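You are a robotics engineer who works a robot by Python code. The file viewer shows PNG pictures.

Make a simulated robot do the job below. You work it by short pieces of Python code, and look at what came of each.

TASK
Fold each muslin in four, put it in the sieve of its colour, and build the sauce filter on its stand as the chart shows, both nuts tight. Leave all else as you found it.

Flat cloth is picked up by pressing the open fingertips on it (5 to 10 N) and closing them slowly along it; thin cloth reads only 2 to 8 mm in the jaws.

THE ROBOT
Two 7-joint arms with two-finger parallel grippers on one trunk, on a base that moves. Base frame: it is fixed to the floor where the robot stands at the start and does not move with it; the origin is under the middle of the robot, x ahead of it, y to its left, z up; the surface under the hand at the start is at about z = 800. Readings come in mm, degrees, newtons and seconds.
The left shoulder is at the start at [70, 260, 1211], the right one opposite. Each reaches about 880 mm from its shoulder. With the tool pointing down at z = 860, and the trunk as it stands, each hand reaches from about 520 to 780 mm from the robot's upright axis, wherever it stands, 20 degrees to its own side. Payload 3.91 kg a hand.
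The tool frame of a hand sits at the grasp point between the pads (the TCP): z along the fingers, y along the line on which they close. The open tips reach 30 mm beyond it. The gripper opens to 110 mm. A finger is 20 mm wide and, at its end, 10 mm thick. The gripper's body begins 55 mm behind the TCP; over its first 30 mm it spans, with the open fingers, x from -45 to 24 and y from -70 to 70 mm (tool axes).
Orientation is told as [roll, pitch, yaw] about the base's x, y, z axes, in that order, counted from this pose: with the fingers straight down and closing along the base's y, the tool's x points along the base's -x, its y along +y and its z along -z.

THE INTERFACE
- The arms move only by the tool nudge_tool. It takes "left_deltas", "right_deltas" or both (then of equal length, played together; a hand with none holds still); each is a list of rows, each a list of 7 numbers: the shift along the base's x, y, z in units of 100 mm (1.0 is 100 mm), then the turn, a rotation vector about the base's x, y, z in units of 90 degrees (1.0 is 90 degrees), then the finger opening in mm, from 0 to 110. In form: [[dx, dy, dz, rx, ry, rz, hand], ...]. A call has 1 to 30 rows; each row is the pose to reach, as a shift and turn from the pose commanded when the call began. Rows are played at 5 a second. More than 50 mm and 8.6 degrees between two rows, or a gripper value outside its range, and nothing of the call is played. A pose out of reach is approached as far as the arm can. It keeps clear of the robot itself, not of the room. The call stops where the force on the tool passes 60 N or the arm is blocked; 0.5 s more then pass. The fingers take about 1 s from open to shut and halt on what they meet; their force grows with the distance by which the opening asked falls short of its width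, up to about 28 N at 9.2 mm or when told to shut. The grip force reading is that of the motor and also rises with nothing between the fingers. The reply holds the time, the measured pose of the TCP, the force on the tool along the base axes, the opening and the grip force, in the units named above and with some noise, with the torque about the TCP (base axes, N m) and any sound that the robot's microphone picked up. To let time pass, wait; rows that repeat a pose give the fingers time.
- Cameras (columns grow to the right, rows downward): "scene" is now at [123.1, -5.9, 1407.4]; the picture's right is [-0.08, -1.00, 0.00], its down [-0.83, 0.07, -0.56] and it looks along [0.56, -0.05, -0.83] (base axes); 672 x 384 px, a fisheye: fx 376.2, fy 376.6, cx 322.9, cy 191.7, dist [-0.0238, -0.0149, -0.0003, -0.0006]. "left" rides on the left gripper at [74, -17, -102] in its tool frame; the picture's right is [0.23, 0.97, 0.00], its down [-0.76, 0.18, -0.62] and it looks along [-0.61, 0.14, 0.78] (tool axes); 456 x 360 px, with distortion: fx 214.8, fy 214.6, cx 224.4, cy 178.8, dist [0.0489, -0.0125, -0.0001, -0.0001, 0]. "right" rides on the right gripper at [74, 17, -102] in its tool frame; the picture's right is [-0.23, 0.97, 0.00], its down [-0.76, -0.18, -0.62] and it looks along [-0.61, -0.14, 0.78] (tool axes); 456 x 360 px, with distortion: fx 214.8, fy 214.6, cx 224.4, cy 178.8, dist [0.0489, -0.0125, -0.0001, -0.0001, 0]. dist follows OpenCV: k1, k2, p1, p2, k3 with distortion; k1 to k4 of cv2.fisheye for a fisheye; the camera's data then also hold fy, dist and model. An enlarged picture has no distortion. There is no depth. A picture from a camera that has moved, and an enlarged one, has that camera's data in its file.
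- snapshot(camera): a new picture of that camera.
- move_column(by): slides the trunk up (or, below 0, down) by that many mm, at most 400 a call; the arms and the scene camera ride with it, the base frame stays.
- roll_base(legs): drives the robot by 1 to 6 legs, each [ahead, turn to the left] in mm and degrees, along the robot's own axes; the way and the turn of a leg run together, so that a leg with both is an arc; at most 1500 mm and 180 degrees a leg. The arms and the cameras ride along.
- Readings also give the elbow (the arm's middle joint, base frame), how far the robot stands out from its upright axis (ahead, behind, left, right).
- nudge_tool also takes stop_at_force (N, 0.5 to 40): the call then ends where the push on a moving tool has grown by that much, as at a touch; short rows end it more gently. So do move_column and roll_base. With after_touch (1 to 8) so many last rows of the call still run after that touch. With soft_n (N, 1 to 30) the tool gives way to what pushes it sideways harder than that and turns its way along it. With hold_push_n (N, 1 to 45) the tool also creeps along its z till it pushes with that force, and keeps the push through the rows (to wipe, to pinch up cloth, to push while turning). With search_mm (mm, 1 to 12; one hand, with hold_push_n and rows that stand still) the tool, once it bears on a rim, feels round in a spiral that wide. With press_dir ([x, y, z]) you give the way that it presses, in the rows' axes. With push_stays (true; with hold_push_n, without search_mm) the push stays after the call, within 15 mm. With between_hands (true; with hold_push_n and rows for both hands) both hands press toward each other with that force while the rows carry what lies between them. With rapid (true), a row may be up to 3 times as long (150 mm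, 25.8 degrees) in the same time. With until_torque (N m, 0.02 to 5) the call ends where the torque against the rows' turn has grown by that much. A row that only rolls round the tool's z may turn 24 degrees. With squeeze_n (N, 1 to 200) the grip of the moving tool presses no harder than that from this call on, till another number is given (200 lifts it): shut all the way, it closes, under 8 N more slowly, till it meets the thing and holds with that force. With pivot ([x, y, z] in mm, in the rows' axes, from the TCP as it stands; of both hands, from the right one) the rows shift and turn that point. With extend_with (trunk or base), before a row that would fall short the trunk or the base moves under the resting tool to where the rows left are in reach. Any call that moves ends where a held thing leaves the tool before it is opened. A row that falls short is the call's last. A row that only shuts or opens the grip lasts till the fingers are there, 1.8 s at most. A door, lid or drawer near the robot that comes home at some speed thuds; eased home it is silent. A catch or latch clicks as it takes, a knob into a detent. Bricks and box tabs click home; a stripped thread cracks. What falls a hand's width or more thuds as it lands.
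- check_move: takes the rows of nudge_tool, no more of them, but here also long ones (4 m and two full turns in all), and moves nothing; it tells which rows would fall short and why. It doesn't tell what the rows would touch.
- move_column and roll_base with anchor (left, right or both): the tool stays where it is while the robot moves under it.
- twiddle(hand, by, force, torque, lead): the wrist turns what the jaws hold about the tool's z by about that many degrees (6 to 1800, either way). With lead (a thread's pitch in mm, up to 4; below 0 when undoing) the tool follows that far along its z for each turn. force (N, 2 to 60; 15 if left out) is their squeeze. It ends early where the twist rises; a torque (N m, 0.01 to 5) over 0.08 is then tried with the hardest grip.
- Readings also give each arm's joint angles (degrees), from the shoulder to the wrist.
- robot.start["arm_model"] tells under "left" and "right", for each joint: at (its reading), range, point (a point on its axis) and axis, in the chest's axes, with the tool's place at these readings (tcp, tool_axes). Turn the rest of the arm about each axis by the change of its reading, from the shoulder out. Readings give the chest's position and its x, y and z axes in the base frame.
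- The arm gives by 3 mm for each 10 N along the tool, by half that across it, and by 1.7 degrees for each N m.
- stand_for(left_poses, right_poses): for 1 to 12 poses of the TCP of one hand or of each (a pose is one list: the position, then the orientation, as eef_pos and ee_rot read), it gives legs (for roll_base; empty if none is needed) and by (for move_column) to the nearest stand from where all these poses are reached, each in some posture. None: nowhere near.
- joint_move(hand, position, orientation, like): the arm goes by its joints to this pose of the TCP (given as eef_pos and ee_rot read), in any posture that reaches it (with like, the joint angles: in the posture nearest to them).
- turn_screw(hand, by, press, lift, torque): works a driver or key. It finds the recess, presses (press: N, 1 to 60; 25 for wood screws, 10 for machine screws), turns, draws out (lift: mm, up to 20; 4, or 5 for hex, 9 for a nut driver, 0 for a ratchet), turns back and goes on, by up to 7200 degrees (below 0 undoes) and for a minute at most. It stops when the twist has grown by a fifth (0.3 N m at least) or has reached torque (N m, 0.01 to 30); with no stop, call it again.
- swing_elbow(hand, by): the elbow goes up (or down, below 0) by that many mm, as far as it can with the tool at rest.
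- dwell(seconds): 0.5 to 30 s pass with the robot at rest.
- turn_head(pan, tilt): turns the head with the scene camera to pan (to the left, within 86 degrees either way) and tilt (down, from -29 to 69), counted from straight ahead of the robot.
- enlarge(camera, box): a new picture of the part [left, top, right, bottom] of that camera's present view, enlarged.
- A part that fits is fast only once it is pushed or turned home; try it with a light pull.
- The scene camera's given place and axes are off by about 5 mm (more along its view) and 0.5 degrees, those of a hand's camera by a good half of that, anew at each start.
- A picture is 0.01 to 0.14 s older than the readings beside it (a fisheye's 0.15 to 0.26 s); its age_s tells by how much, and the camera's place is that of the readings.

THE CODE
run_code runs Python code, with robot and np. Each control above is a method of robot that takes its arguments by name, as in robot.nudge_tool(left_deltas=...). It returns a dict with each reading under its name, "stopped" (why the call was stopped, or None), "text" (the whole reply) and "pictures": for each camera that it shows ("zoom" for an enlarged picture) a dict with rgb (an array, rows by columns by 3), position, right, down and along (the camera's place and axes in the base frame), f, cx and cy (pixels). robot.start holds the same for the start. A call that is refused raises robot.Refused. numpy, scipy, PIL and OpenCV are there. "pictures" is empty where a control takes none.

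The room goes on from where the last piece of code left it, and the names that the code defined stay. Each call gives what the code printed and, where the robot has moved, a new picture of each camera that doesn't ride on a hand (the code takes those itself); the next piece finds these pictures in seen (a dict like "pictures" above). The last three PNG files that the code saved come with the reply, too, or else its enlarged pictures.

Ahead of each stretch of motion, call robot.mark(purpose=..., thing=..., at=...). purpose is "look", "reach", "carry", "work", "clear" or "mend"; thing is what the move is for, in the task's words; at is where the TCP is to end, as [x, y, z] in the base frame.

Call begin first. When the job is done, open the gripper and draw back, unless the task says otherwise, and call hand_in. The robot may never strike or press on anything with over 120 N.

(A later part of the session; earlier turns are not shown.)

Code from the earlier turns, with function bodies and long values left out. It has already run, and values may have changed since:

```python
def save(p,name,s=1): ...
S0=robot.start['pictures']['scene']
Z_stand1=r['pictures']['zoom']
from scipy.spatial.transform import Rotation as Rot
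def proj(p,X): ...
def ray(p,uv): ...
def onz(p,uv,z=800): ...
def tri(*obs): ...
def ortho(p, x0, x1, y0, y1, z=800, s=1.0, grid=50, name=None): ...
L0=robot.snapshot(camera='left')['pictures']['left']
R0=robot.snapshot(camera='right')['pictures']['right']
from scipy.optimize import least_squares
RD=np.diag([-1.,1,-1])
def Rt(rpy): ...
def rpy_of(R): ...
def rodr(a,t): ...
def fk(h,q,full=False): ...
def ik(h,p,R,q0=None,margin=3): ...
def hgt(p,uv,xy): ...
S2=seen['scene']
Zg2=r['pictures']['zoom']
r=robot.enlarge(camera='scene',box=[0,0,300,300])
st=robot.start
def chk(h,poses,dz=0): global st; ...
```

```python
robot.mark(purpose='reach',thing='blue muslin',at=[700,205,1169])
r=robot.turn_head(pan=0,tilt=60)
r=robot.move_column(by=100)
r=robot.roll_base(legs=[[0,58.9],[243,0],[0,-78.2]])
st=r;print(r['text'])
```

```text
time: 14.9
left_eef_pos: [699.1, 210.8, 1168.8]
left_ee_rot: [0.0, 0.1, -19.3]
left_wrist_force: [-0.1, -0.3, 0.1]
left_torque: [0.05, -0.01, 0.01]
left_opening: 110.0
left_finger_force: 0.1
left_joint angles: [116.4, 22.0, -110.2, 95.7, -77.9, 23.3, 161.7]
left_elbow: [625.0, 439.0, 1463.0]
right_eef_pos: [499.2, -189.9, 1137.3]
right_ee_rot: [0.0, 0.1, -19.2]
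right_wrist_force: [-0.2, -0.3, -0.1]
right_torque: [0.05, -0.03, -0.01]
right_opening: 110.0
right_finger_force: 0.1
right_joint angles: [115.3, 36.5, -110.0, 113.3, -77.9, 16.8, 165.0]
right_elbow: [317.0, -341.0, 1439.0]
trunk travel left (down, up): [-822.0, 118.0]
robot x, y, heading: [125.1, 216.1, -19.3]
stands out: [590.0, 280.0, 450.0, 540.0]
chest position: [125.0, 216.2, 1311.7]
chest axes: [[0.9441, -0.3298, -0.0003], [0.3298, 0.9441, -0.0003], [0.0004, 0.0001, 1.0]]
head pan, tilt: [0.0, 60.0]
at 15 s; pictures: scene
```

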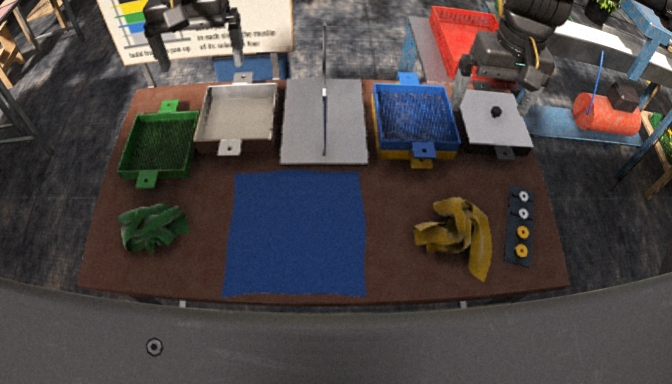

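```python
TH=-19.2
RW=Rot.from_euler('z',TH,degrees=True).as_matrix()   # W->base
def toW(p): return np.asarray(p,float)@RW
def toB(p): return RW@np.asarray(p,float)
def camW(p,cam):
    q=dict(p);q['cam']=cam
    for k in ['position','right','down','along']: q[k]=toW(p[k])
    return q
def snap(cam): return camW(robot.snapshot(camera=cam)['pictures'][cam],cam)
def zoom(cam,box): return camW(robot.enlarge(camera=cam,box=[float(b) for b in box])['pictures']['zoom'],cam)
S3=snap('scene');L3=snap('left');R3=snap('right')
print(toW(st['chest position']),toW(st['left_eef_pos']),toW(st['right_eef_pos']))
A1=zoom('scene',[100,60,290,250]);A2=zoom('scene',[240,10,410,180]);A3=zoom('scene',[360,65,560,265])
save(A1,'a.png',1.5);save(A2,'b.png',1.5);save(A3,'c.png',1.5)
```

```text
[  46.94607725  245.28250209 1311.7       ] [ 590.8884313   428.98521158 1168.8       ] [ 533.88446024  -15.16684266 1137.3       ]
at 15 s; pictures: a.png, b.png, c.png
```

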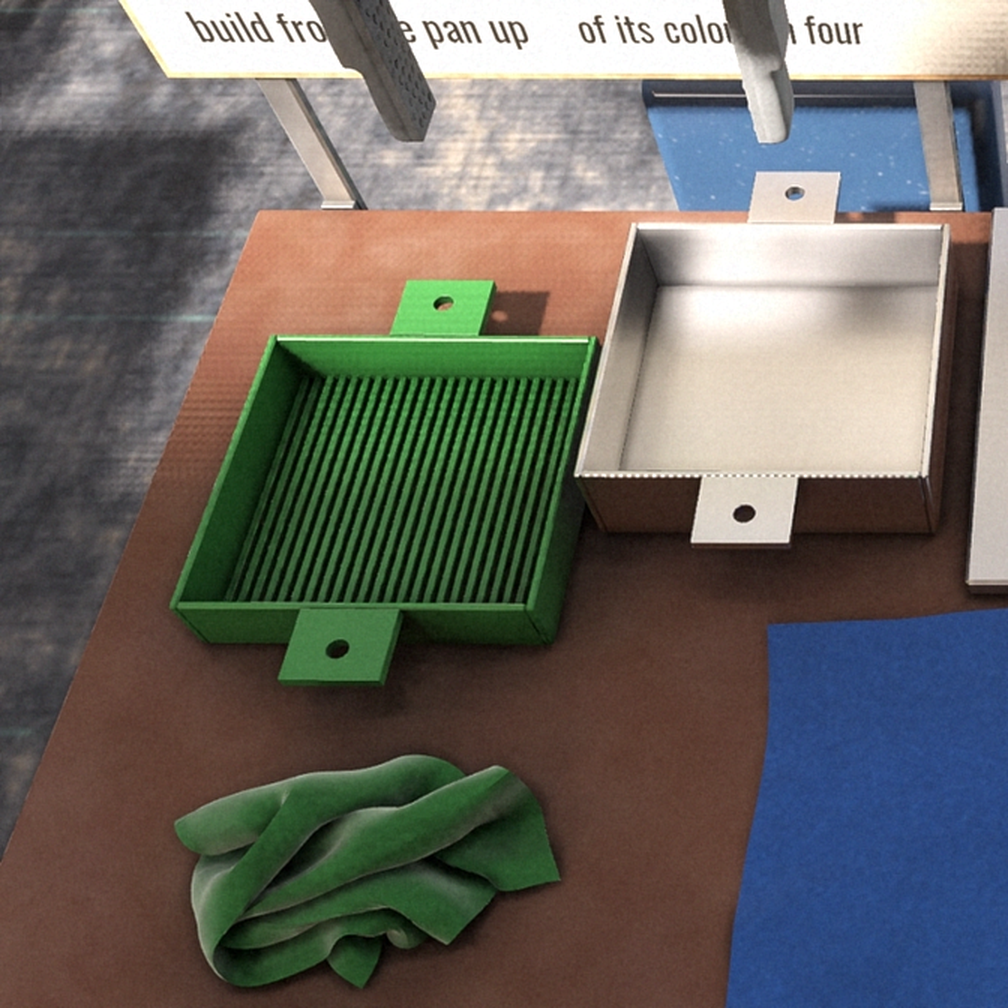

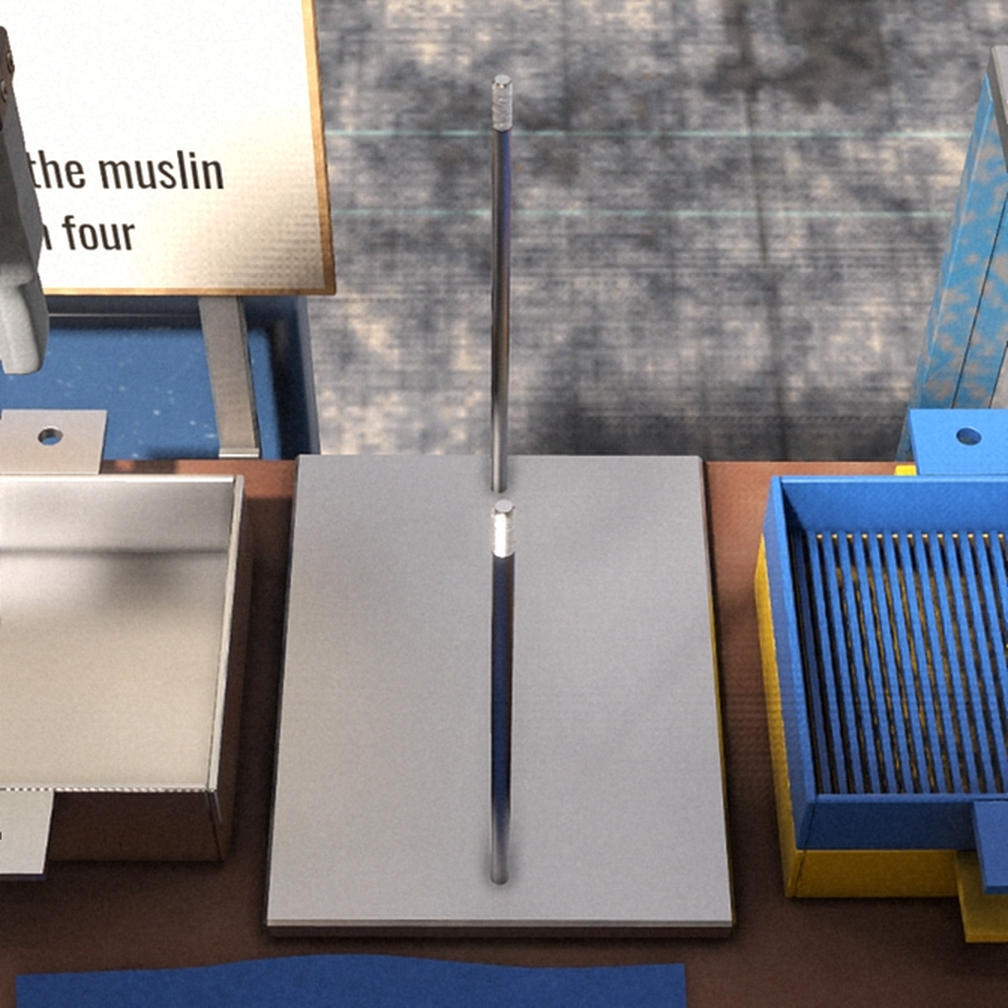

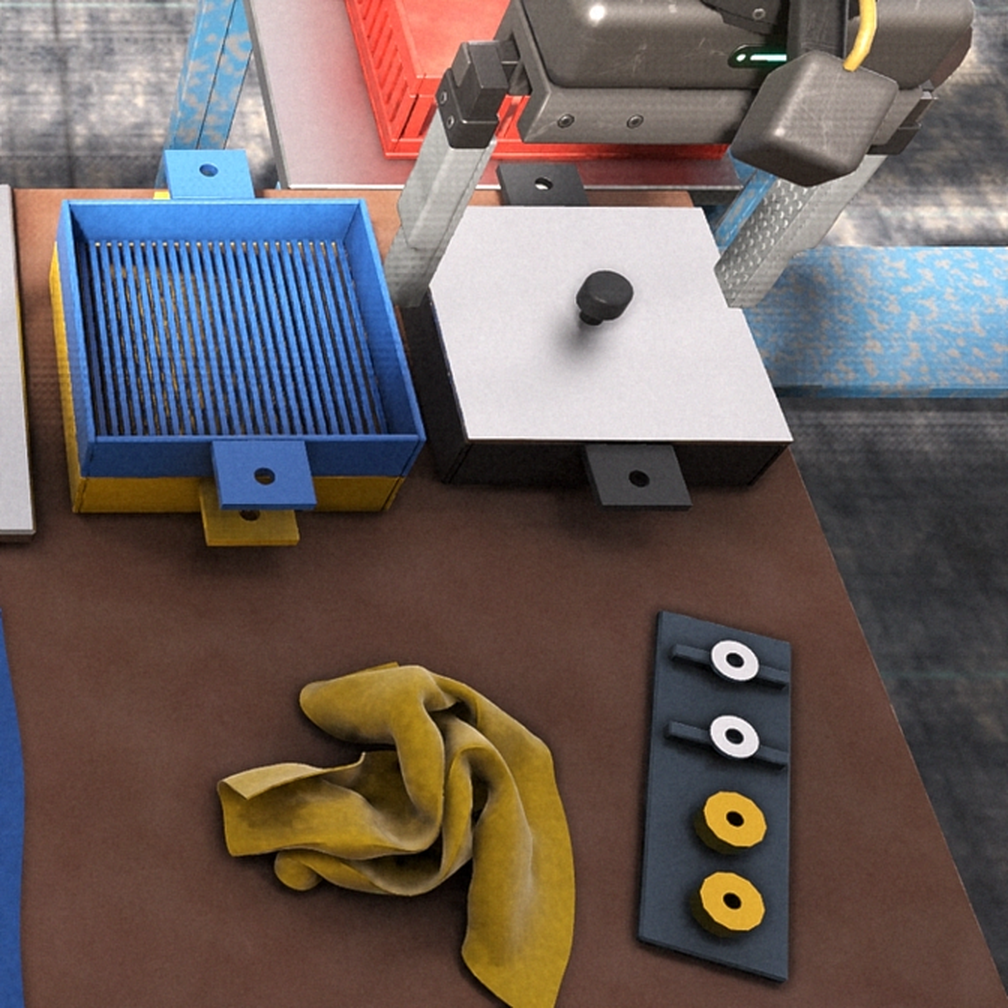

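```python
B1=zoom('left',[0,0,228,228]);B2=zoom('left',[200,0,428,228]);B3=zoom('right',[60,0,400,240])
save(B1,'a.png',2);save(B2,'b.png',2);save(B3,'c.png',2)
print(B1['rgb'].shape,B3['rgb'].shape)
```

```text
(360, 456, 3) (360, 456, 3)
at 15 s; pictures: a.png, b.png, c.png
```

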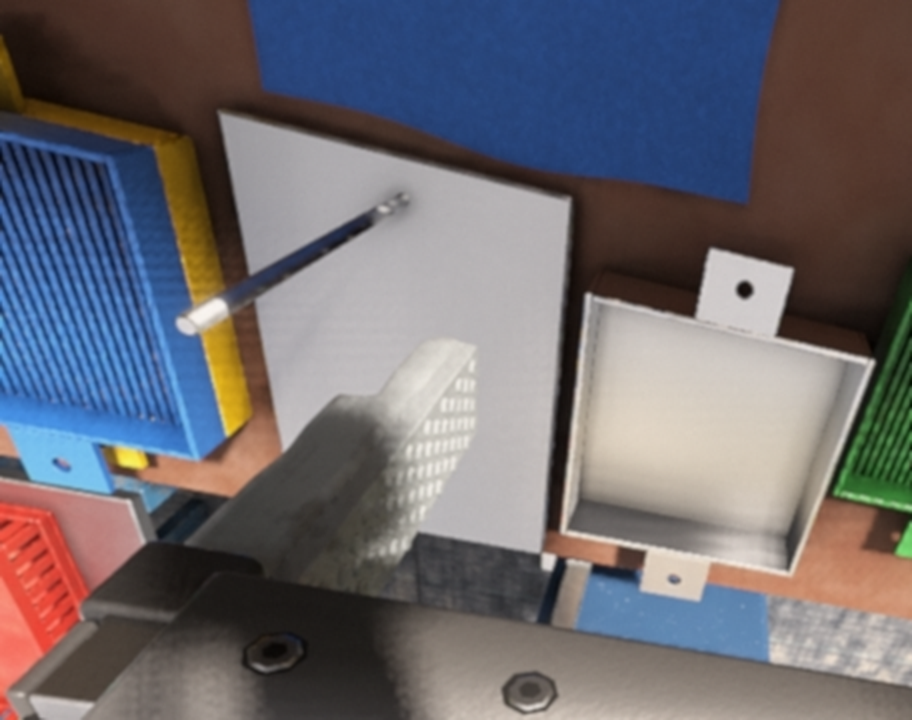

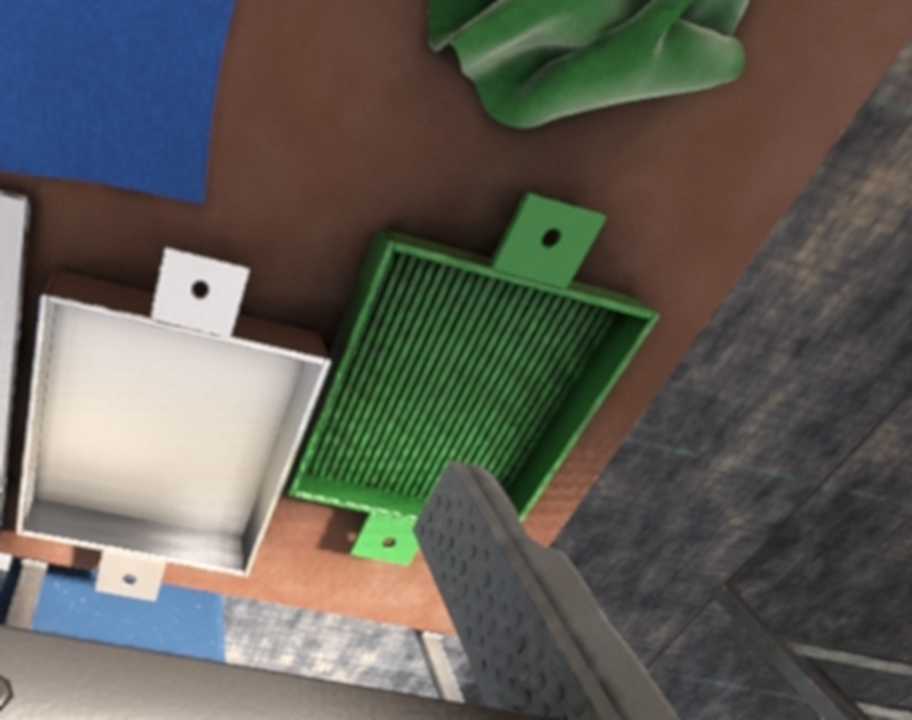

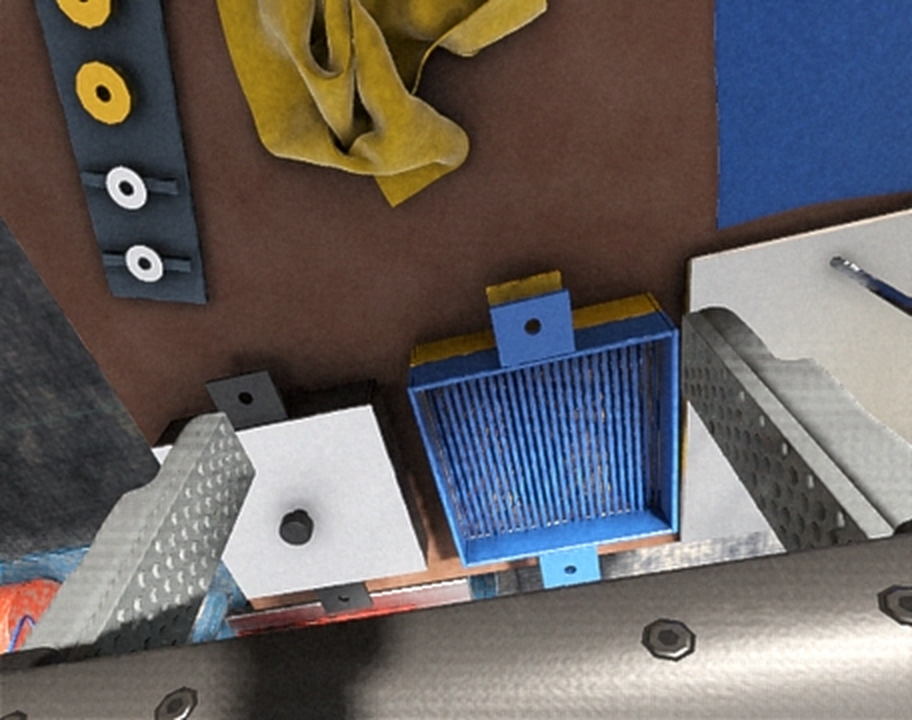

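```python
CAL={c:np.zeros(6) for c in ['scene','left','right']}
def cal(p,c=None):
    c=CAL[p['cam']] if c is None else c
    R=np.array([p['right'],p['down'],p['along']],float)
    U,_,Vt=np.linalg.svd(R);R=U@Vt
    R2=Rot.from_rotvec(np.radians(c[3:])).as_matrix()@R
    q=dict(p);q['position']=np.array(p['position'])+c[:3]@R;q['right'],q['down'],q['along']=R2
    return q
def px(uv,s): return (np.array(uv,float)+.5)/s-.5
OBS=[]
def add(p,s,d,w=1.0):
    for k,uv in d.items(): OBS.append((p,k,px(uv,s),w))
add(A1,1.5,dict(gF=(337,648),gR=(444,302),pF=(744,513),pR=(794,192),gFL=(171,607),gFR=(531,607),gRR=(598,338),pFL=(575,475),pFR=(930,477),pRL=(632,223),pRR=(949,224),cFarL=(768,625),sFL=(967,581)))
add(A2,1.5,dict(pR=(50,435),bR=(968,436),rFt=(504,506),rRt=(502,79),rFb=(500,878),rRb=(498,487),sFL=(266,920),sFR=(733,922),sRL=(298,456),sRR=(701,457),cFarL=(16,976),cFarR=(685,964)))
add(A3,1.5,dict(bF=(265,476),bR=(208,169),hF=(639,478),hR=(543,183),w1=(734,660),w2=(734,736),n1=(734,818),knob=(606,288),bFL=(89,440),bFR=(426,439),bRL=(62,200),bRR=(362,199),vFL=(468,440)))
add(B1,2,dict(pF=(744,289),pR=(674,579),bR=(62,464),rFt=(186,325),rFb=(402,200),sFL=(571,197),sFR=(219,110),sRL=(541,552),cFarL=(748,204),cFarR=(264,92),pFL=(872,360),pFR=(587,294),pRL=(793,574),pRR=(561,532)))
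add(B2,2,dict(gF=(551,237),gR=(389,541),gFL=(657,316),gFR=(388,238),gRR=(291,494)))
add(B3,2,dict(bF=(533,326),bR=(570,569),hF=(245,398),hR=(344,598),w1=(144,263),w2=(126,188),n1=(103,93),knob=(296,528),sFR=(691,259),rFb=(837,262),cFarR=(719,229),bFL=(677,330),bFR=(409,388),bRL=(677,533),bRR=(465,566),vFL=(371,405)))
add(camW(L0,'left'),2,dict(pF=(429,379),cFarL=(446,325),cFarR=(146,176),sFL=(341,295),sFR=(106,179)),.7)
add(camW(R0,'right'),2,dict(w1=(229,117),w2=(236,30),hF=(294,282),bF=(588,305),knob=(301,408)),.7)
add(camW(Z_stand1,'scene'),1.4,dict(rFt=(352,340),rRt=(532,65),rFb=(335,745),rRb=(499,424),pR=(129,274),bF=(875,883),sFL=(103,712),sFR=(549,868),sRR=(699,449)),.5)
add(camW(Zg2,'scene'),1.4,dict(gF=(235,259),pF=(430,425),pR=(718,443),cFarL=(356,457),cFarR=(590,864),sFL=(454,576)),.5)
def BA(extra=None,verbose=True):
    names=sorted({o[1] for o in OBS if sum(q[1]==o[1] for q in OBS)>1});ix={n:i for i,n in enumerate(names)}
    X0=np.array([tri(*[(cal(o[0]),o[2]) for o in OBS if o[1]==n])[0] for n in names])
    cams=['scene','left','right'];views={}
    for o in OBS:
        if o[1] in ix: views.setdefault(id(o[0]),[]).append(o)
    def f(x):
        C={c:x[6*i:6*i+6] for i,c in enumerate(cams)};X=x[18:].reshape(-1,3);r=[]
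        for v in views.values():
            p=cal(v[0][0],C[v[0][0]['cam']])
            r.append(((proj(p,X[[ix[o[1]] for o in v]])-np.array([o[2] for o in v]))*np.array([o[3] for o in v])[:,None]/0.7).ravel())
        r.append(C['scene']/[4,4,6,.4,.4,.4]);r.append(C['left']/[2,2,3,.25,.25,.25]);r.append(C['right']/[2,2,3,.25,.25,.25])
        if extra: r.append(extra({n:X[ix[n]] for n in names},C))
        return np.concatenate(r)
    s=least_squares(f,np.r_[np.concatenate([CAL[c] for c in cams]),X0.ravel()],loss='soft_l1',f_scale=2)
    for i,c in enumerate(cams): CAL[c]=s.x[6*i:6*i+6]
    P={n:s.x[18:].reshape(-1,3)[ix[n]] for n in names}
    if verbose:
        print({c:CAL[c].round(2) for c in cams},'rms',np.sqrt(np.mean(s.fun**2)).round(2))
        for n in names: print(n,P[n].round(1),end=' | ')
    return P
P=BA()
```

```text
{'scene': array([ 0.51,  1.66, -7.85,  0.  , -0.24,  0.05]), 'left': array([-3.2 ,  7.12, -2.68,  0.14,  0.34,  0.16]), 'right': array([-0.97,  2.23,  1.19,  0.1 ,  0.16,  0.1 ])} rms 0.63
bF [627.2  21.8 874.4] | bFL [652.8 113.1 871.9] | bFR [651.7 -68.7 874.9] | bR [856.4  24.1 876. ] | bRL [834.3 114.6 872.9] | bRR [834.1 -66.5 873.7] | cFarL [611.4 440.  805.8] | cFarR [616.8 158.9 807. ] | gF [576.2 642.  839.2] | gFL [603.6 734.9 834.6] | gFR [597.2 548.1 844.3] | gR [805.  638.1 841.9] | gRR [786.6 551.1 832.5] | hF [ 647.2 -197.   845.4] | hR [ 880.  -199.   844.2] | knob [ 761.5 -195.7  873.1] | n1 [ 450.5 -200.2  827.1] | pF [646.9 445.9 855.7] | pFL [670.8 535.8 856.1] | pFR [672.9 353.8 851.5] | pR [876.3 445.  857.6] | pRL [850.2 534.8 858.2] | pRR [851.  353.7 857.1] | rFb [653.3 236.6 818.2] | rFt [ 653.2  237.  1030.3] | rRb [885.1 236.3 817.8] | rRt [ 883.9  236.3 1030.5] | sFL [630.  334.9 818.8] | sFR [629.9 138.5 818.5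] | sRL [905.4 334.1 818.3] | sRR [902.7 137.1 820.8] | vFL [ 674.  -106.8  845.4] | w1 [ 544.1 -231.2  821.9] | w2 [ 498.7 -217.3  822.1] |
at 15 s; pictures: none, as the robot has not moved
```

```python
for v in {id(o[0]):o[0] for o in OBS}.values():
    print(v['cam'],round(v['f']),{o[1]:tuple((proj(cal(v),P[o[1]])[0]-o[2]).round(1).tolist()) for o in OBS if o[0] is v and o[1] in P})
Zb=zoom('scene',[205,145,385,325])
ortho(cal(Zb),280,680,100,500,z=804,s=2.5,name='a.png');
```

```text
scene 1058 {'gF': (0.1, 0.1), 'gR': (0.0, 0.0), 'pF': (0.2, -0.1), 'pR': (0.1, -0.1), 'gFL': (-0.2, -0.1), 'gFR': (0.5, -0.1), 'gRR': (-0.3, 0.1), 'pFL': (0.3, -0.1), 'pFR': (-0.3, 0.3), 'pRL': (-0.2, 0.1), 'pRR': (0.0, -0.1), 'cFarL': (-0.3, -0.3), 'sFL': (0.2, 0.2)}
scene 1322 {'pR': (-0.3, 0.1), 'bR': (0.2, -0.1), 'rFt': (-0.1, -0.0), 'rRt': (0.1, -0.1), 'rFb': (0.0, -0.5), 'rRb': (0.1, -0.2), 'sFL': (-0.0, 1.2), 'sFR': (0.5, 0.2), 'sRL': (0.1, -0.2), 'sRR': (0.2, -0.4), 'cFarL': (0.2, -0.1), 'cFarR': (-0.4, -0.3)}
scene 981 {'bF': (-0.1, -0.0), 'bR': (0.2, 0.4), 'hF': (0.0, -0.1), 'hR': (-0.0, -0.2), 'w1': (0.0, -0.0), 'w2': (-0.0, -0.1), 'n1': (0.1, 0.0), 'knob': (0.1, 1.1), 'bFL': (0.1, 0.2), 'bFR': (-0.2, -0.2), 'bRL': (-0.0, -0.4), 'bRR': (-0.0, -0.0), 'vFL': (-0.3, -0.3)}
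left 346 {'pF': (0.1, 0.0), 'pR': (0.2, -0.3), 'bR': (0.1, 0.3), 'rFt': (-0.2, 0.2), 'rFb': (0.4, -0.4), 'sFL': (-0.3, 0.7), 'sFR': (-0.2, 0.4), 'sRL': (0.3, -0.4), 'cFarL': (-0.2, -0.0), 'cFarR': (-0.0, -0.4), 'pFL': (0.6, 0.0), 'pFR': (-0.6, 0.3), 'pRL': (-0.3, 0.1), 'pRR': (0.1, -0.1)}
left 346 {'gF': (0.2, 0.1), 'gR': (0.0, 0.0), 'gFL': (-0.3, -0.2), 'gFR': (1.0, 0.1), 'gRR': (-0.7, 0.1)}
right 296 {'bF': (0.3, -0.1), 'bR': (0.6, -0.0), 'hF': (0.2, -0.2), 'hR': (-0.1, -0.4), 'w1': (0.3, -0.1), 'w2': (0.2, -0.3), 'n1': (0.2, -0.0), 'knob': (0.3, 1.3), 'sFR': (0.4, 0.8), 'rFb': (-0.1, -0.4), 'cFarR': (-0.8, 0.2), 'bFL': (0.2, 0.3), 'bFR': (-0.4, -0.3), 'bRL': (-0.2, -0.9), 'bRR': (-0.0, -0.0), 'vFL': (-0.7, -0.5)}
left 215 {'pF': (0.2, 0.3), 'cFarL': (-1.0, -0.4), 'cFarR': (-0.2, -0.8), 'sFL': (-0.3, 0.7), 'sFR': (0.0, -0.3)}
right 215 {'w1': (-0.4, -0.0), 'w2': (-0.5, 0.3), 'hF': (-0.4, 0.1), 'bF': (0.2, 0.7), 'knob': (0.1, 2.3)}
scene 1350 {'rFt': (-0.1, 0.6), 'rRt': (-0.3, 0.6), 'rFb': (0.3, 0.5), 'rRb': (-0.4, 0.6), 'pR': (0.4, 1.1), 'bF': (0.5, 0.6), 'sFL': (-0.2, -1.5), 'sFR': (-2.1, 0.5), 'sRR': (-1.1, 1.8)}
scene 534 {'gF': (0.1, -0.3), 'pF': (-0.5, -0.3), 'pR': (1.4, -0.6), 'cFarL': (-4.0, -1.0), 'cFarR': (-0.1, -0.6), 'sFL': (1.4, -1.6)}
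at 15 s; pictures: a.png
```

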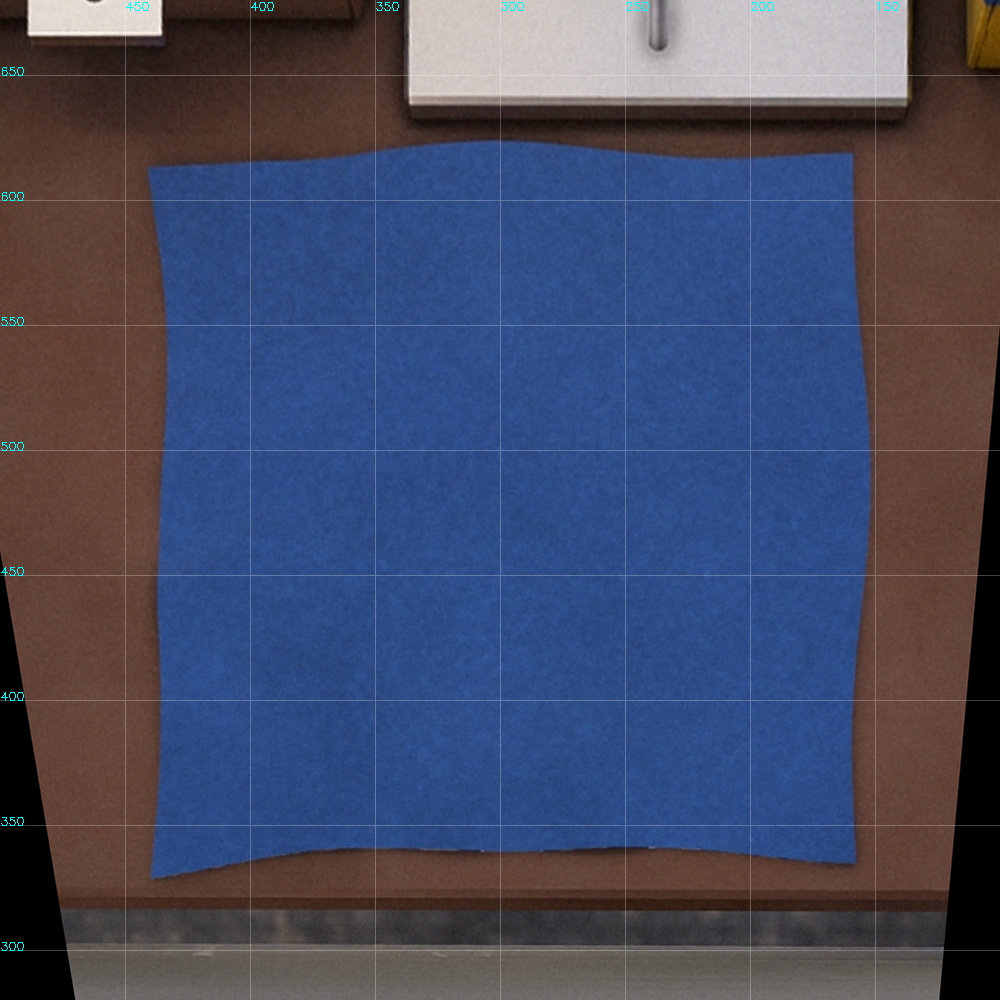

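```python
from scipy.interpolate import PchipInterpolator
from scipy.spatial.transform import Slerp
def Rz(a): return Rot.from_euler('z',a,degrees=True).as_matrix()
def Rx(a): return Rot.from_euler('x',a,degrees=True).as_matrix()
def Ry(a): return Rot.from_euler('y',a,degrees=True).as_matrix()
def O(yaw,fw=0,lf=0):
    # tool down with yaw; then fingers swung forward (+u) by fw and to the left (+v) by lf
    return Ry(-fw)@Rx(lf)@Rz(yaw)@RD
def pose(h): return toW(st[h+'_eef_pos']),RW.T@Rt(st[h+'_ee_rot'])
def tip(h): p,R=pose(h);return p+30*R[:,2]
GR={'left':110.,'right':110.}
def T(t,R,g=None): return (np.array(t,float)-30*R[:,2],R,g)   # key by the fingertip
def K(p,R,g=None): return (np.array(p,float),R,g)
def mark(purpose,thing,at): robot.mark(purpose=purpose,thing=thing,at=[float(x) for x in toB(at).round()])
def plan(keys,step=35,astep=7.5,ease=True):
    n=len(next(iter(keys.values())));D={}
    for h,ks in keys.items():
        p,R=pose(h);ps=[p];Rs=[R];gs=[GR[h]]
        for k in ks:
            ps.append(ps[-1] if k[0] is None else np.array(k[0],float));Rs.append(Rs[-1] if k[1] is None else k[1]);gs.append(gs[-1] if k[2] is None else k[2])
        D[h]=(np.array(ps),Rot.from_matrix(np.array(Rs)),np.array(gs,float))
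    stp=np.broadcast_to(step,n)
    dur=np.array([max([0.3]+[max(np.linalg.norm(d[0][i+1]-d[0][i])/stp[i],np.degrees((d[1][i+1]*d[1][i].inv()).magnitude())/astep) for d in D.values()]) for i in range(n)])
    tk=np.r_[0,np.cumsum(dur)];N=int(np.ceil(tk[-1]))+(1 if ease and tk[-1]>2 else 0)
    while True:
        w=np.ones(N)
        if ease and N>3: w[0]=w[-1]=.5
        ts=np.minimum(np.cumsum(w)/w.sum()*tk[-1],tk[-1]);out={};ok=True
        for h,(ps,Rs,gs) in D.items():
            Pp=PchipInterpolator(tk,ps)(ts);Rr=Slerp(tk,Rs)(ts);g=np.interp(ts,tk,gs)
            out[h]=(Pp,Rr,g)
            dp=np.linalg.norm(np.diff(np.vstack([ps[0],Pp]),axis=0),axis=1).max()
            RR=Rot.concatenate([Rs[0],Rr]);da=np.degrees((RR[1:]*RR[:-1].inv()).magnitude()).max()
            if dp>48 or da>8.4: ok=False
        if ok: return out,N
        N+=1
def rows_of(h,Pp,Rr,g,p0,R0_):
    return [[float(x) for x in np.r_[toB(Pp[i]-p0)/100,toB(Rot.from_matrix(Rr[i].as_matrix()@R0_.T).as_rotvec())/(np.pi/2),np.clip(g[i],0,110)]] for i in range(len(g))]
def show(hs=('left','right')):
    for h in hs:
        p,R=pose(h);print(h,'tcp',p.round(1),'tip',tip(h).round(1),'rpy',rpy_of(R).round(1),'F',toW(st[h+'_wrist_force']).round(1),'T',toW(st[h+'_torque']).round(2),'open',st[h+'_opening'],'gf',st[h+'_finger_force'],'q',np.round(st[h+'_joint angles']).astype(int).tolist())
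    ex=[l for l in st['text'].split('\n') if not l.startswith(('left_','right_','trunk','robot x','stands','chest','head','time'))]
    print('t',st['time'],'stopped:',st['stopped'],ex,'chest',toW(st['chest position']).round())
def move(L=None,R=None,step=35,astep=7.5,check=False,ease=True,hold=0,quiet=False,safe=True,**kw):
    global st
    keys={h:k for h,k in (('left',L),('right',R)) if k is not None}
    out,N=plan(keys,step,astep,ease)
    base={h:pose(h) for h in keys}
    if check or safe:
        idx=np.unique(np.linspace(0,N-1,min(N,30)).round().astype(int))
        t=robot.check_move(**{h+'_deltas':rows_of(h,out[h][0][idx],out[h][1][idx],out[h][2][idx],*base[h]) for h in keys})['text']
        if check: print(N,'rows:',t);return 'short' not in t
        if 'short' in t: raise RuntimeError('not played: '+t)
    ii=list(range(N))+[N-1]*hold
    for a in range(0,len(ii),30):
        j=np.array(ii[a:a+30])
        st=robot.nudge_tool(**{h+'_deltas':rows_of(h,out[h][0][j],out[h][1][j],out[h][2][j],*base[h]) for h in keys},**kw)
        for h in keys: base[h]=(out[h][0][j[-1]],out[h][1][int(j[-1])].as_matrix());GR[h]=float(out[h][2][j[-1]])
        if st['stopped']: break
    if not quiet: show(keys.keys())
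    return st
OL=O(-90);OR=O(90)
mark('reach','blue muslin',[353,420,865])
move(L=[T([400,420,930],O(-75),36),T([353,420,835],OL,36)],R=[T([400,160,930],O(75),36),T([358,178,835],OR,36)])
H1=zoom('left',[130,40,330,200]);H2=zoom('right',[130,40,330,200]);save(H1,'a.png',2);save(H2,'b.png',2)
```

```text
left tcp [352.5 419.9 865.3] tip [352.5 419.9 835.3] rpy [  0.    0.  -89.9] F [0.2 0.1 0.3] T [0.   0.02 0.  ] open 37.6 gf 0.0 q [80, 18, -126, 128, -63, -32, 106]
right tcp [357.9 178.  864.5] tip [357.8 178.1 834.5] rpy [ 0.1 -0.2 90. ] F [0.2 0.1 0. ] T [-0.02  0.02  0.01] open 34.9 gf 0.1 q [83, -1, -127, 118, -60, -23, 116]
t 18.4 stopped: None ["left joints allow a turn about the tool's z of: [280.0, -60.0]", "right joints allow a turn about the tool's z of: [60.0, -290.0]"] chest [  47.  245. 1312.]
at 18 s; pictures: scene, a.png, b.png
```

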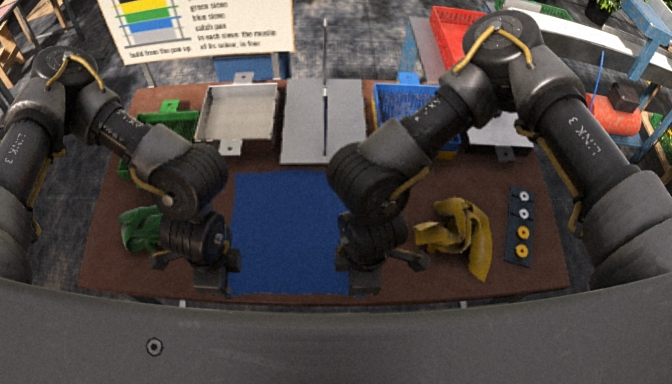

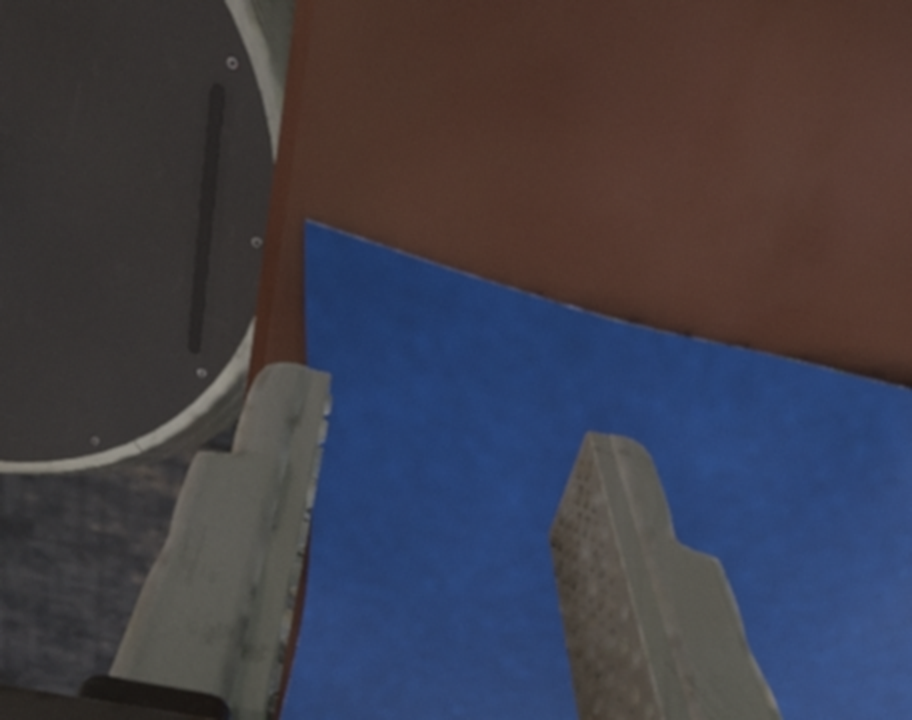

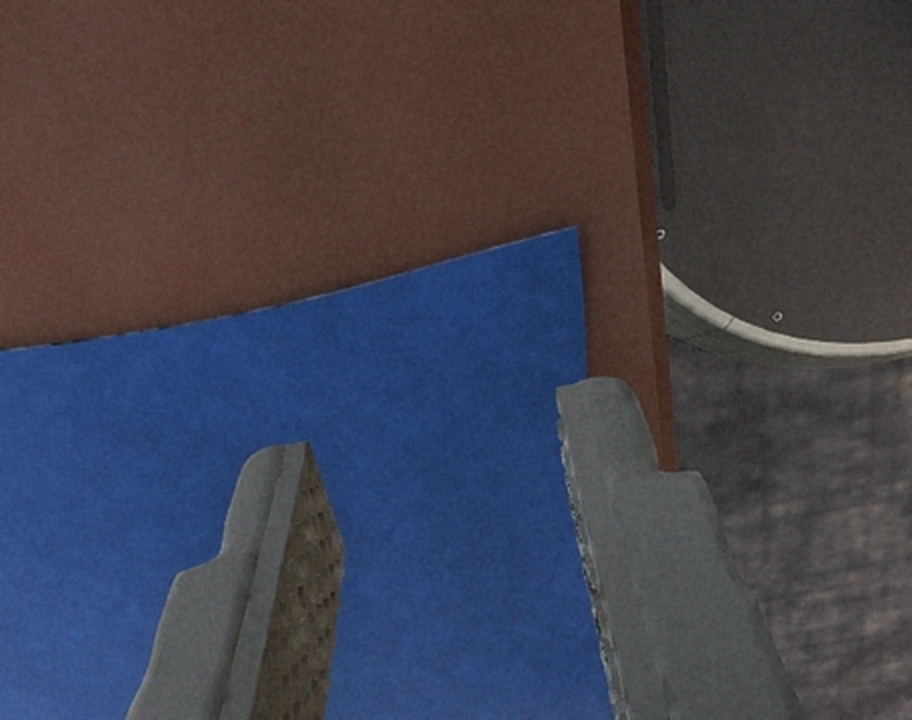

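```python
add(H1,2,dict(cNearL=(305,219)));add(H2,2,dict(cNearR=(578,226)))
for nm,w in (('cNearL',(328.5,439.3,804)),('cNearR',(334.5,158,804))):
    OBS.append((Zb,nm,proj(cal(Zb),w)[0],1.0))
for H,uvs in ((H1,[(305,219),(312,0),(297,0)]),(H2,[(578,226),(621,0),(638,0)])):
    for c in (None,np.zeros(6)): print([onz(cal(H,c),px(uv,2),803).round(1) for uv in uvs])
# fingertip inner corners in the tool frame
for h,H,uvs in (('left',H1,[(331,374),(588,433),(552,535)]),('right',H2,[(557,387),(307,441),(345,545)])):
    p,R=pose(h)
    for c in (None,np.zeros(6)): print(h,[((onz(cal(H,c),px(uv,2),tip(h)[2])-p)@R).round(1) for uv in uvs])
```

```text
[array([322.2, 435.1, 803. ]), array([318.5, 466.5, 803. ]), array([316.4, 466. , 803. ])]
[array([325.8, 442.3, 803. ]), array([322.3, 472.5, 803. ]), array([320.2, 472. , 803. ])]
[array([331., 160., 803.]), array([320.8, 130.4, 803. ]), array([318.5, 130.9, 803. ])]
[array([328.9, 157.5, 803. ]), array([318.8, 128. , 803. ]), array([316.4, 128.5, 803. ])]
left [array([  3.8, -21.2,  30. ]), array([ 3.2, 19.9, 30. ]), array([-16.4,  20.1,  30. ])]
left [array([ 12., -18.,  30.]), array([11.4, 21.1, 30. ]), array([-7.3, 21.4, 30. ])]
right [array([ 6.5, 18.5, 30. ]), array([  6.4, -19.7,  29.9]), array([-13.2, -19.5,  30. ])]
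right [array([ 9.1, 20.5, 30. ]), array([  9. , -17.5,  29.9]), array([-10.4, -17.3,  30. ])]
at 18 s; pictures: none, as the robot has not moved
```

```python
FIX=[]
def addfix(h,H,s,uvs,xs,ys):
    p,R=pose(h);o=st[h+'_opening']/2+0.8
    for uv,x,y in zip(uvs,xs,ys): FIX.append((H,p+R@np.array([9.7*x,o*y,30]),px(uv,s)))
addfix('left',H1,2,[(331,374),(588,433),(552,535)],[1,1,-1],[-1,1,1])
addfix('right',H2,2,[(557,387),(307,441),(345,545)],[1,1,-1],[1,-1,-1])
mark('reach','blue muslin',[351,420,832])
move(L=[T([351,420,815],OL),T([351,420,795],OL)],R=[T([356,178,815],OR),T([356,178,795],OR)],step=[10,3],ease=False,stop_at_force=2.5)
```

```text
left tcp [351.4 420.1 831.9] tip [351.4 420.1 801.9] rpy [  0.    0.  -89.8] F [0.5 0.1 1.4] T [-0.01  0.06  0.  ] open 33.2 gf 0.1 q [75, 19, -127, 123, -60, -34, 100]
right tcp [355.8 178.1 832.2] tip [355.7 178.  802.2] rpy [ 0.2  0.3 89.9] F [0.2 0.4 0.2] T [-0.05  0.02  0.  ] open 34.9 gf 0.1 q [77, 0, -126, 113, -61, -26, 111]
t 20.7 stopped: stopped in row 7 (left hand): the force on the tool changed by as much as was asked; the commanded pose now lies on the row's line, as far along as the tool got ["left joints allow a turn about the tool's z of: [270.0, -70.0]", "right joints allow a turn about the tool's z of: [60.0, -290.0]", "stopped in row 7 (left hand): the force on the tool changed by as much as was asked; the commanded pose now lies on the row's line, as far along as the tool got"] chest [  47.  245. 1312.]
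at 21 s; pictures: scene
```

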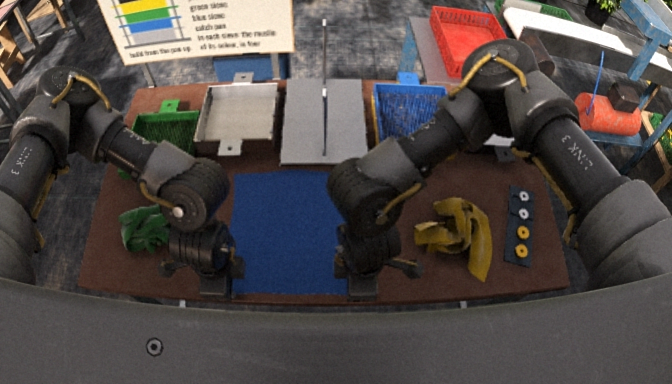

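```python
def pinch(hs,n=7,pre=4,k=8,post=2):
    global st
    kw={}
    for h in hs:
        g0=GR[h];kw[h+'_deltas']=[[0,0,0,0,0,0,float(g)] for g in [g0]*pre+list(np.linspace(g0,0,k+1)[1:])+[0]*post]
    st=robot.nudge_tool(hold_push_n=n,**kw)
    for h in hs: GR[h]=0.
    show(hs)
def hz(h,name=None,box=(130,50,330,200)):
    H=zoom(h,box)
    if name: save(H,name,2)
    return H
mark('work','blue muslin',[351,420,831])
pinch(['left','right'])
H1=hz('left','a.png');H2=hz('right','b.png')
```

```text
left tcp [351.4 419.  831.9] tip [351.3 419.  801.9] rpy [ -0.1   0.  -90.3] F [ 0.2 -1.6  5. ] T [-0.09 -0.01  0.  ] open 2.7 gf 4.1 q [75, 19, -126, 123, -61, -34, 99]
right tcp [355.9 178.7 831.6] tip [356.  178.8 801.6] rpy [-0.2 -0.2 89.9] F [0.4 1.2 8.7] T [0.07 0.   0.02] open 2.5 gf 28.1 q [76, 0, -126, 113, -61, -26, 111]
t 30.1 stopped: None ["left joints allow a turn about the tool's z of: [270.0, -70.0]", "right joints allow a turn about the tool's z of: [60.0, -290.0]"] chest [  46.  245. 1312.]
at 30 s; pictures: scene, a.png, b.png
```

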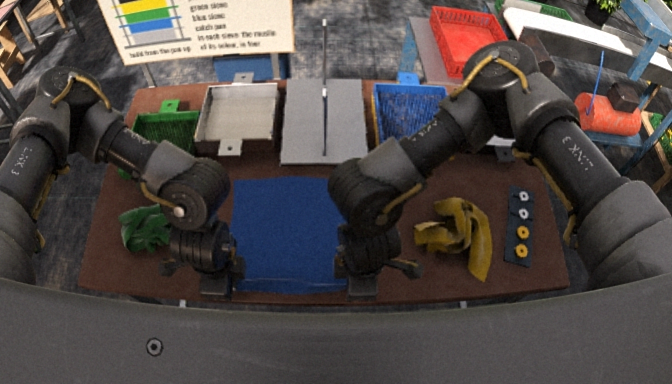

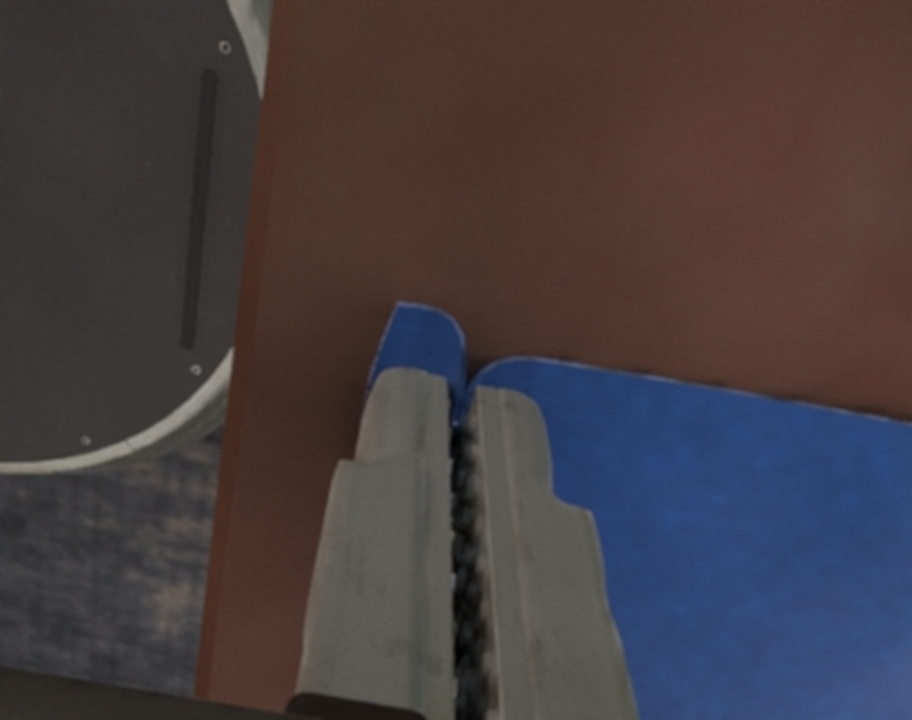

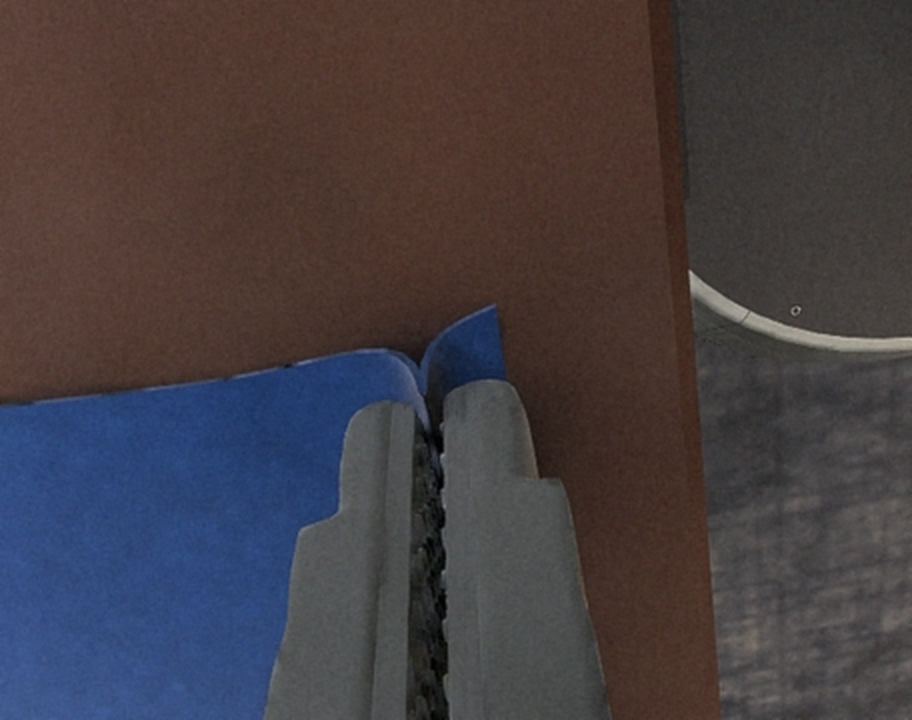

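```python
ZT={'cFarL':802,'cFarR':802,'cNearL':802,'cNearR':802}
def extra(P,C):
    r=[(proj(cal(H,C[H['cam']]),X)[0]-uv)/3.0 for H,X,uv in FIX]
    r.append([(P[k][2]-z)/0.7 for k,z in ZT.items() if k in P])
    return np.concatenate(r)
P=BA(extra)
Zb=zoom('scene',[205,145,385,325])
ortho(cal(Zb),280,680,100,500,z=802,s=2.5,name='a.png');
r=robot.snapshot(camera='left');print({k:v for k,v in r.items() if 'finger' in k or 'open' in k})
```

```text
{'scene': array([ 3.52,  8.47, -7.  , -0.22,  0.05,  0.15]), 'left': array([-1.01,  1.85, -2.23,  0.45,  0.21,  0.33]), 'right': array([-1.61, -0.94,  4.37,  0.12,  0.01,  0.15])} rms 0.74
bF [626.9  22.3 869.6] | bFL [652.6 113.9 866.4] | bFR [652.1 -68.6 868.8] | bR [857.1  25.4 871.3] | bRL [835.4 116.  867.4] | bRR [835.3 -65.8 868.2] | cFarL [609.5 442.  801.8] | cFarR [616.4 159.9 801.8] | cNearL [324.2 439.2 802.3] | cNearR [331.5 158.4 802. ] | gF [573.6 644.6 835.2] | gFL [600.8 738.4 830.7] | gFR [594.9 550.6 840.1] | gR [802.5 641.4 839.6] | gRR [784.9 554.3 829.3] | hF [ 648.3 -197.5  838.6] | hR [ 883.3 -199.3  837.2] | knob [ 762.7 -195.7  867.3] | n1 [ 450.5 -201.2  820. ] | pF [645.5 448.1 851. ] | pFL [668.7 538.4 852.4] | pFR [672.  355.8 846.6] | pR [878.9 449.  851.1] | pRL [848.7 538.1 855.2] | pRR [851.1 356.4 852.8] | rFb [653.1 237.9 812.8] | rFt [ 652.3  237.7 1025.4] | rRb [886.6 238.8 812.4] | rRt [ 884.8  238.  1026.2] | sFL [629.6 336.7 813.1] | sFR [629.7 139.4 813.2] | sRL [905.9 337.  814.1] | sRR [903.6 139.2 816.2] | vFL [ 674.8 -106.8  839.1] | w1 [ 544.7 -232.   815. ] | w2 [ 499.  -218.1  815.2] | {}
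at 30 s; pictures: a.png
```

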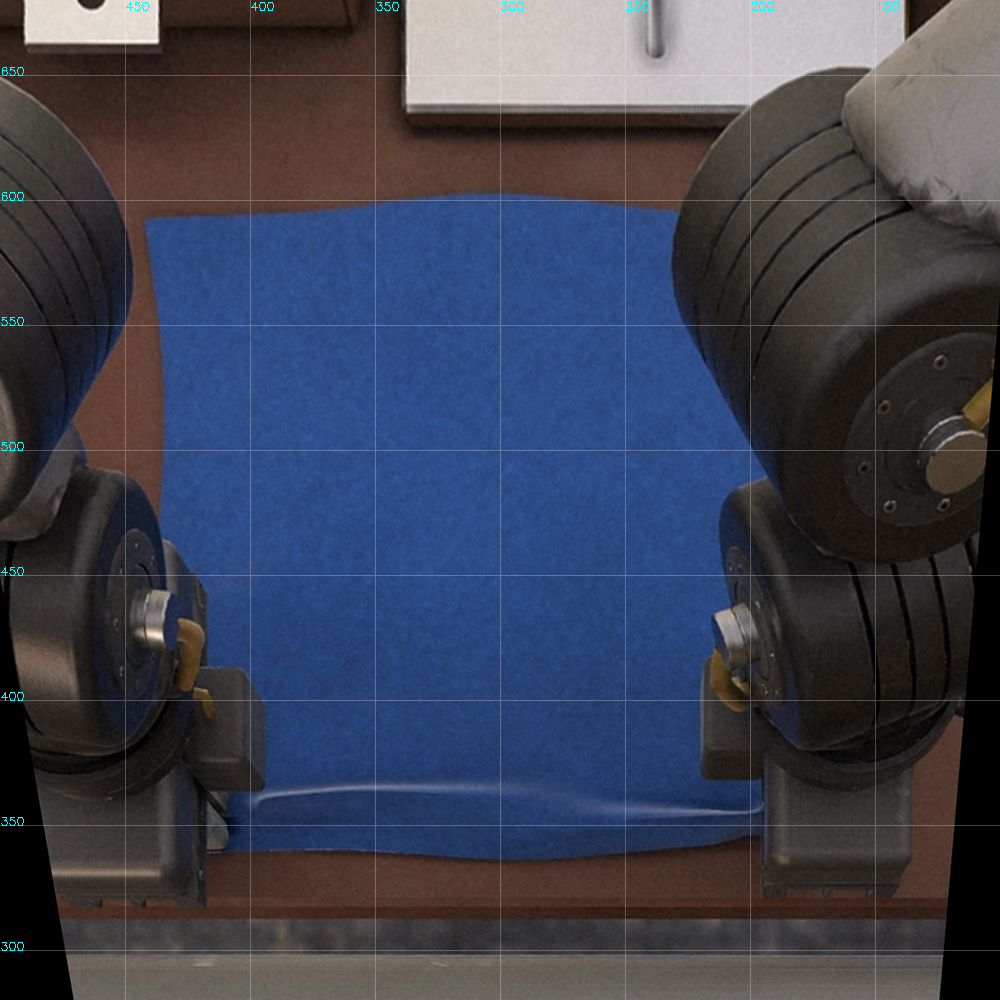

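```python
mark('work','blue muslin',[552,420,845])
arc=[(362,822),(395,858),(450,880),(510,862),(545,830),(553,814)]
move(L=[T([u,420,z],OL) for u,z in arc],R=[T([u+3,179,z],OR) for u,z in arc],step=18)
H1=hz('left','a.png',(60,20,400,230));H2=hz('right','b.png',(60,20,400,230))
Zb=zoom('scene',[205,145,385,325])
ortho(cal(Zb),280,680,100,500,z=802,s=2.5,name='c.png');
```

```text
left tcp [553.2 421.  841.8] tip [553.3 421.1 811.8] rpy [  0.2   0.  -89.8] F [0.1 0.  0.8] T [-0.06 -0.    0.01] open 2.7 gf 3.0 q [82, 18, -122, 87, -55, -6, 70]
right tcp [555.5 178.2 841.3] tip [555.6 178.  811.3] rpy [-0.2  0.3 89.9] F [0.3 0.2 0.1] T [0.01 0.03 0.  ] open 2.3 gf 28.2 q [82, 2, -124, 78, -55, -1, 78]
t 33.8 stopped: None ["left joints allow a turn about the tool's z of: [250.0, -110.0]", "right joints allow a turn about the tool's z of: [110.0, -260.0]"] chest [  47.  245. 1312.]
at 34 s; pictures: scene, a.png, b.png, c.png
```

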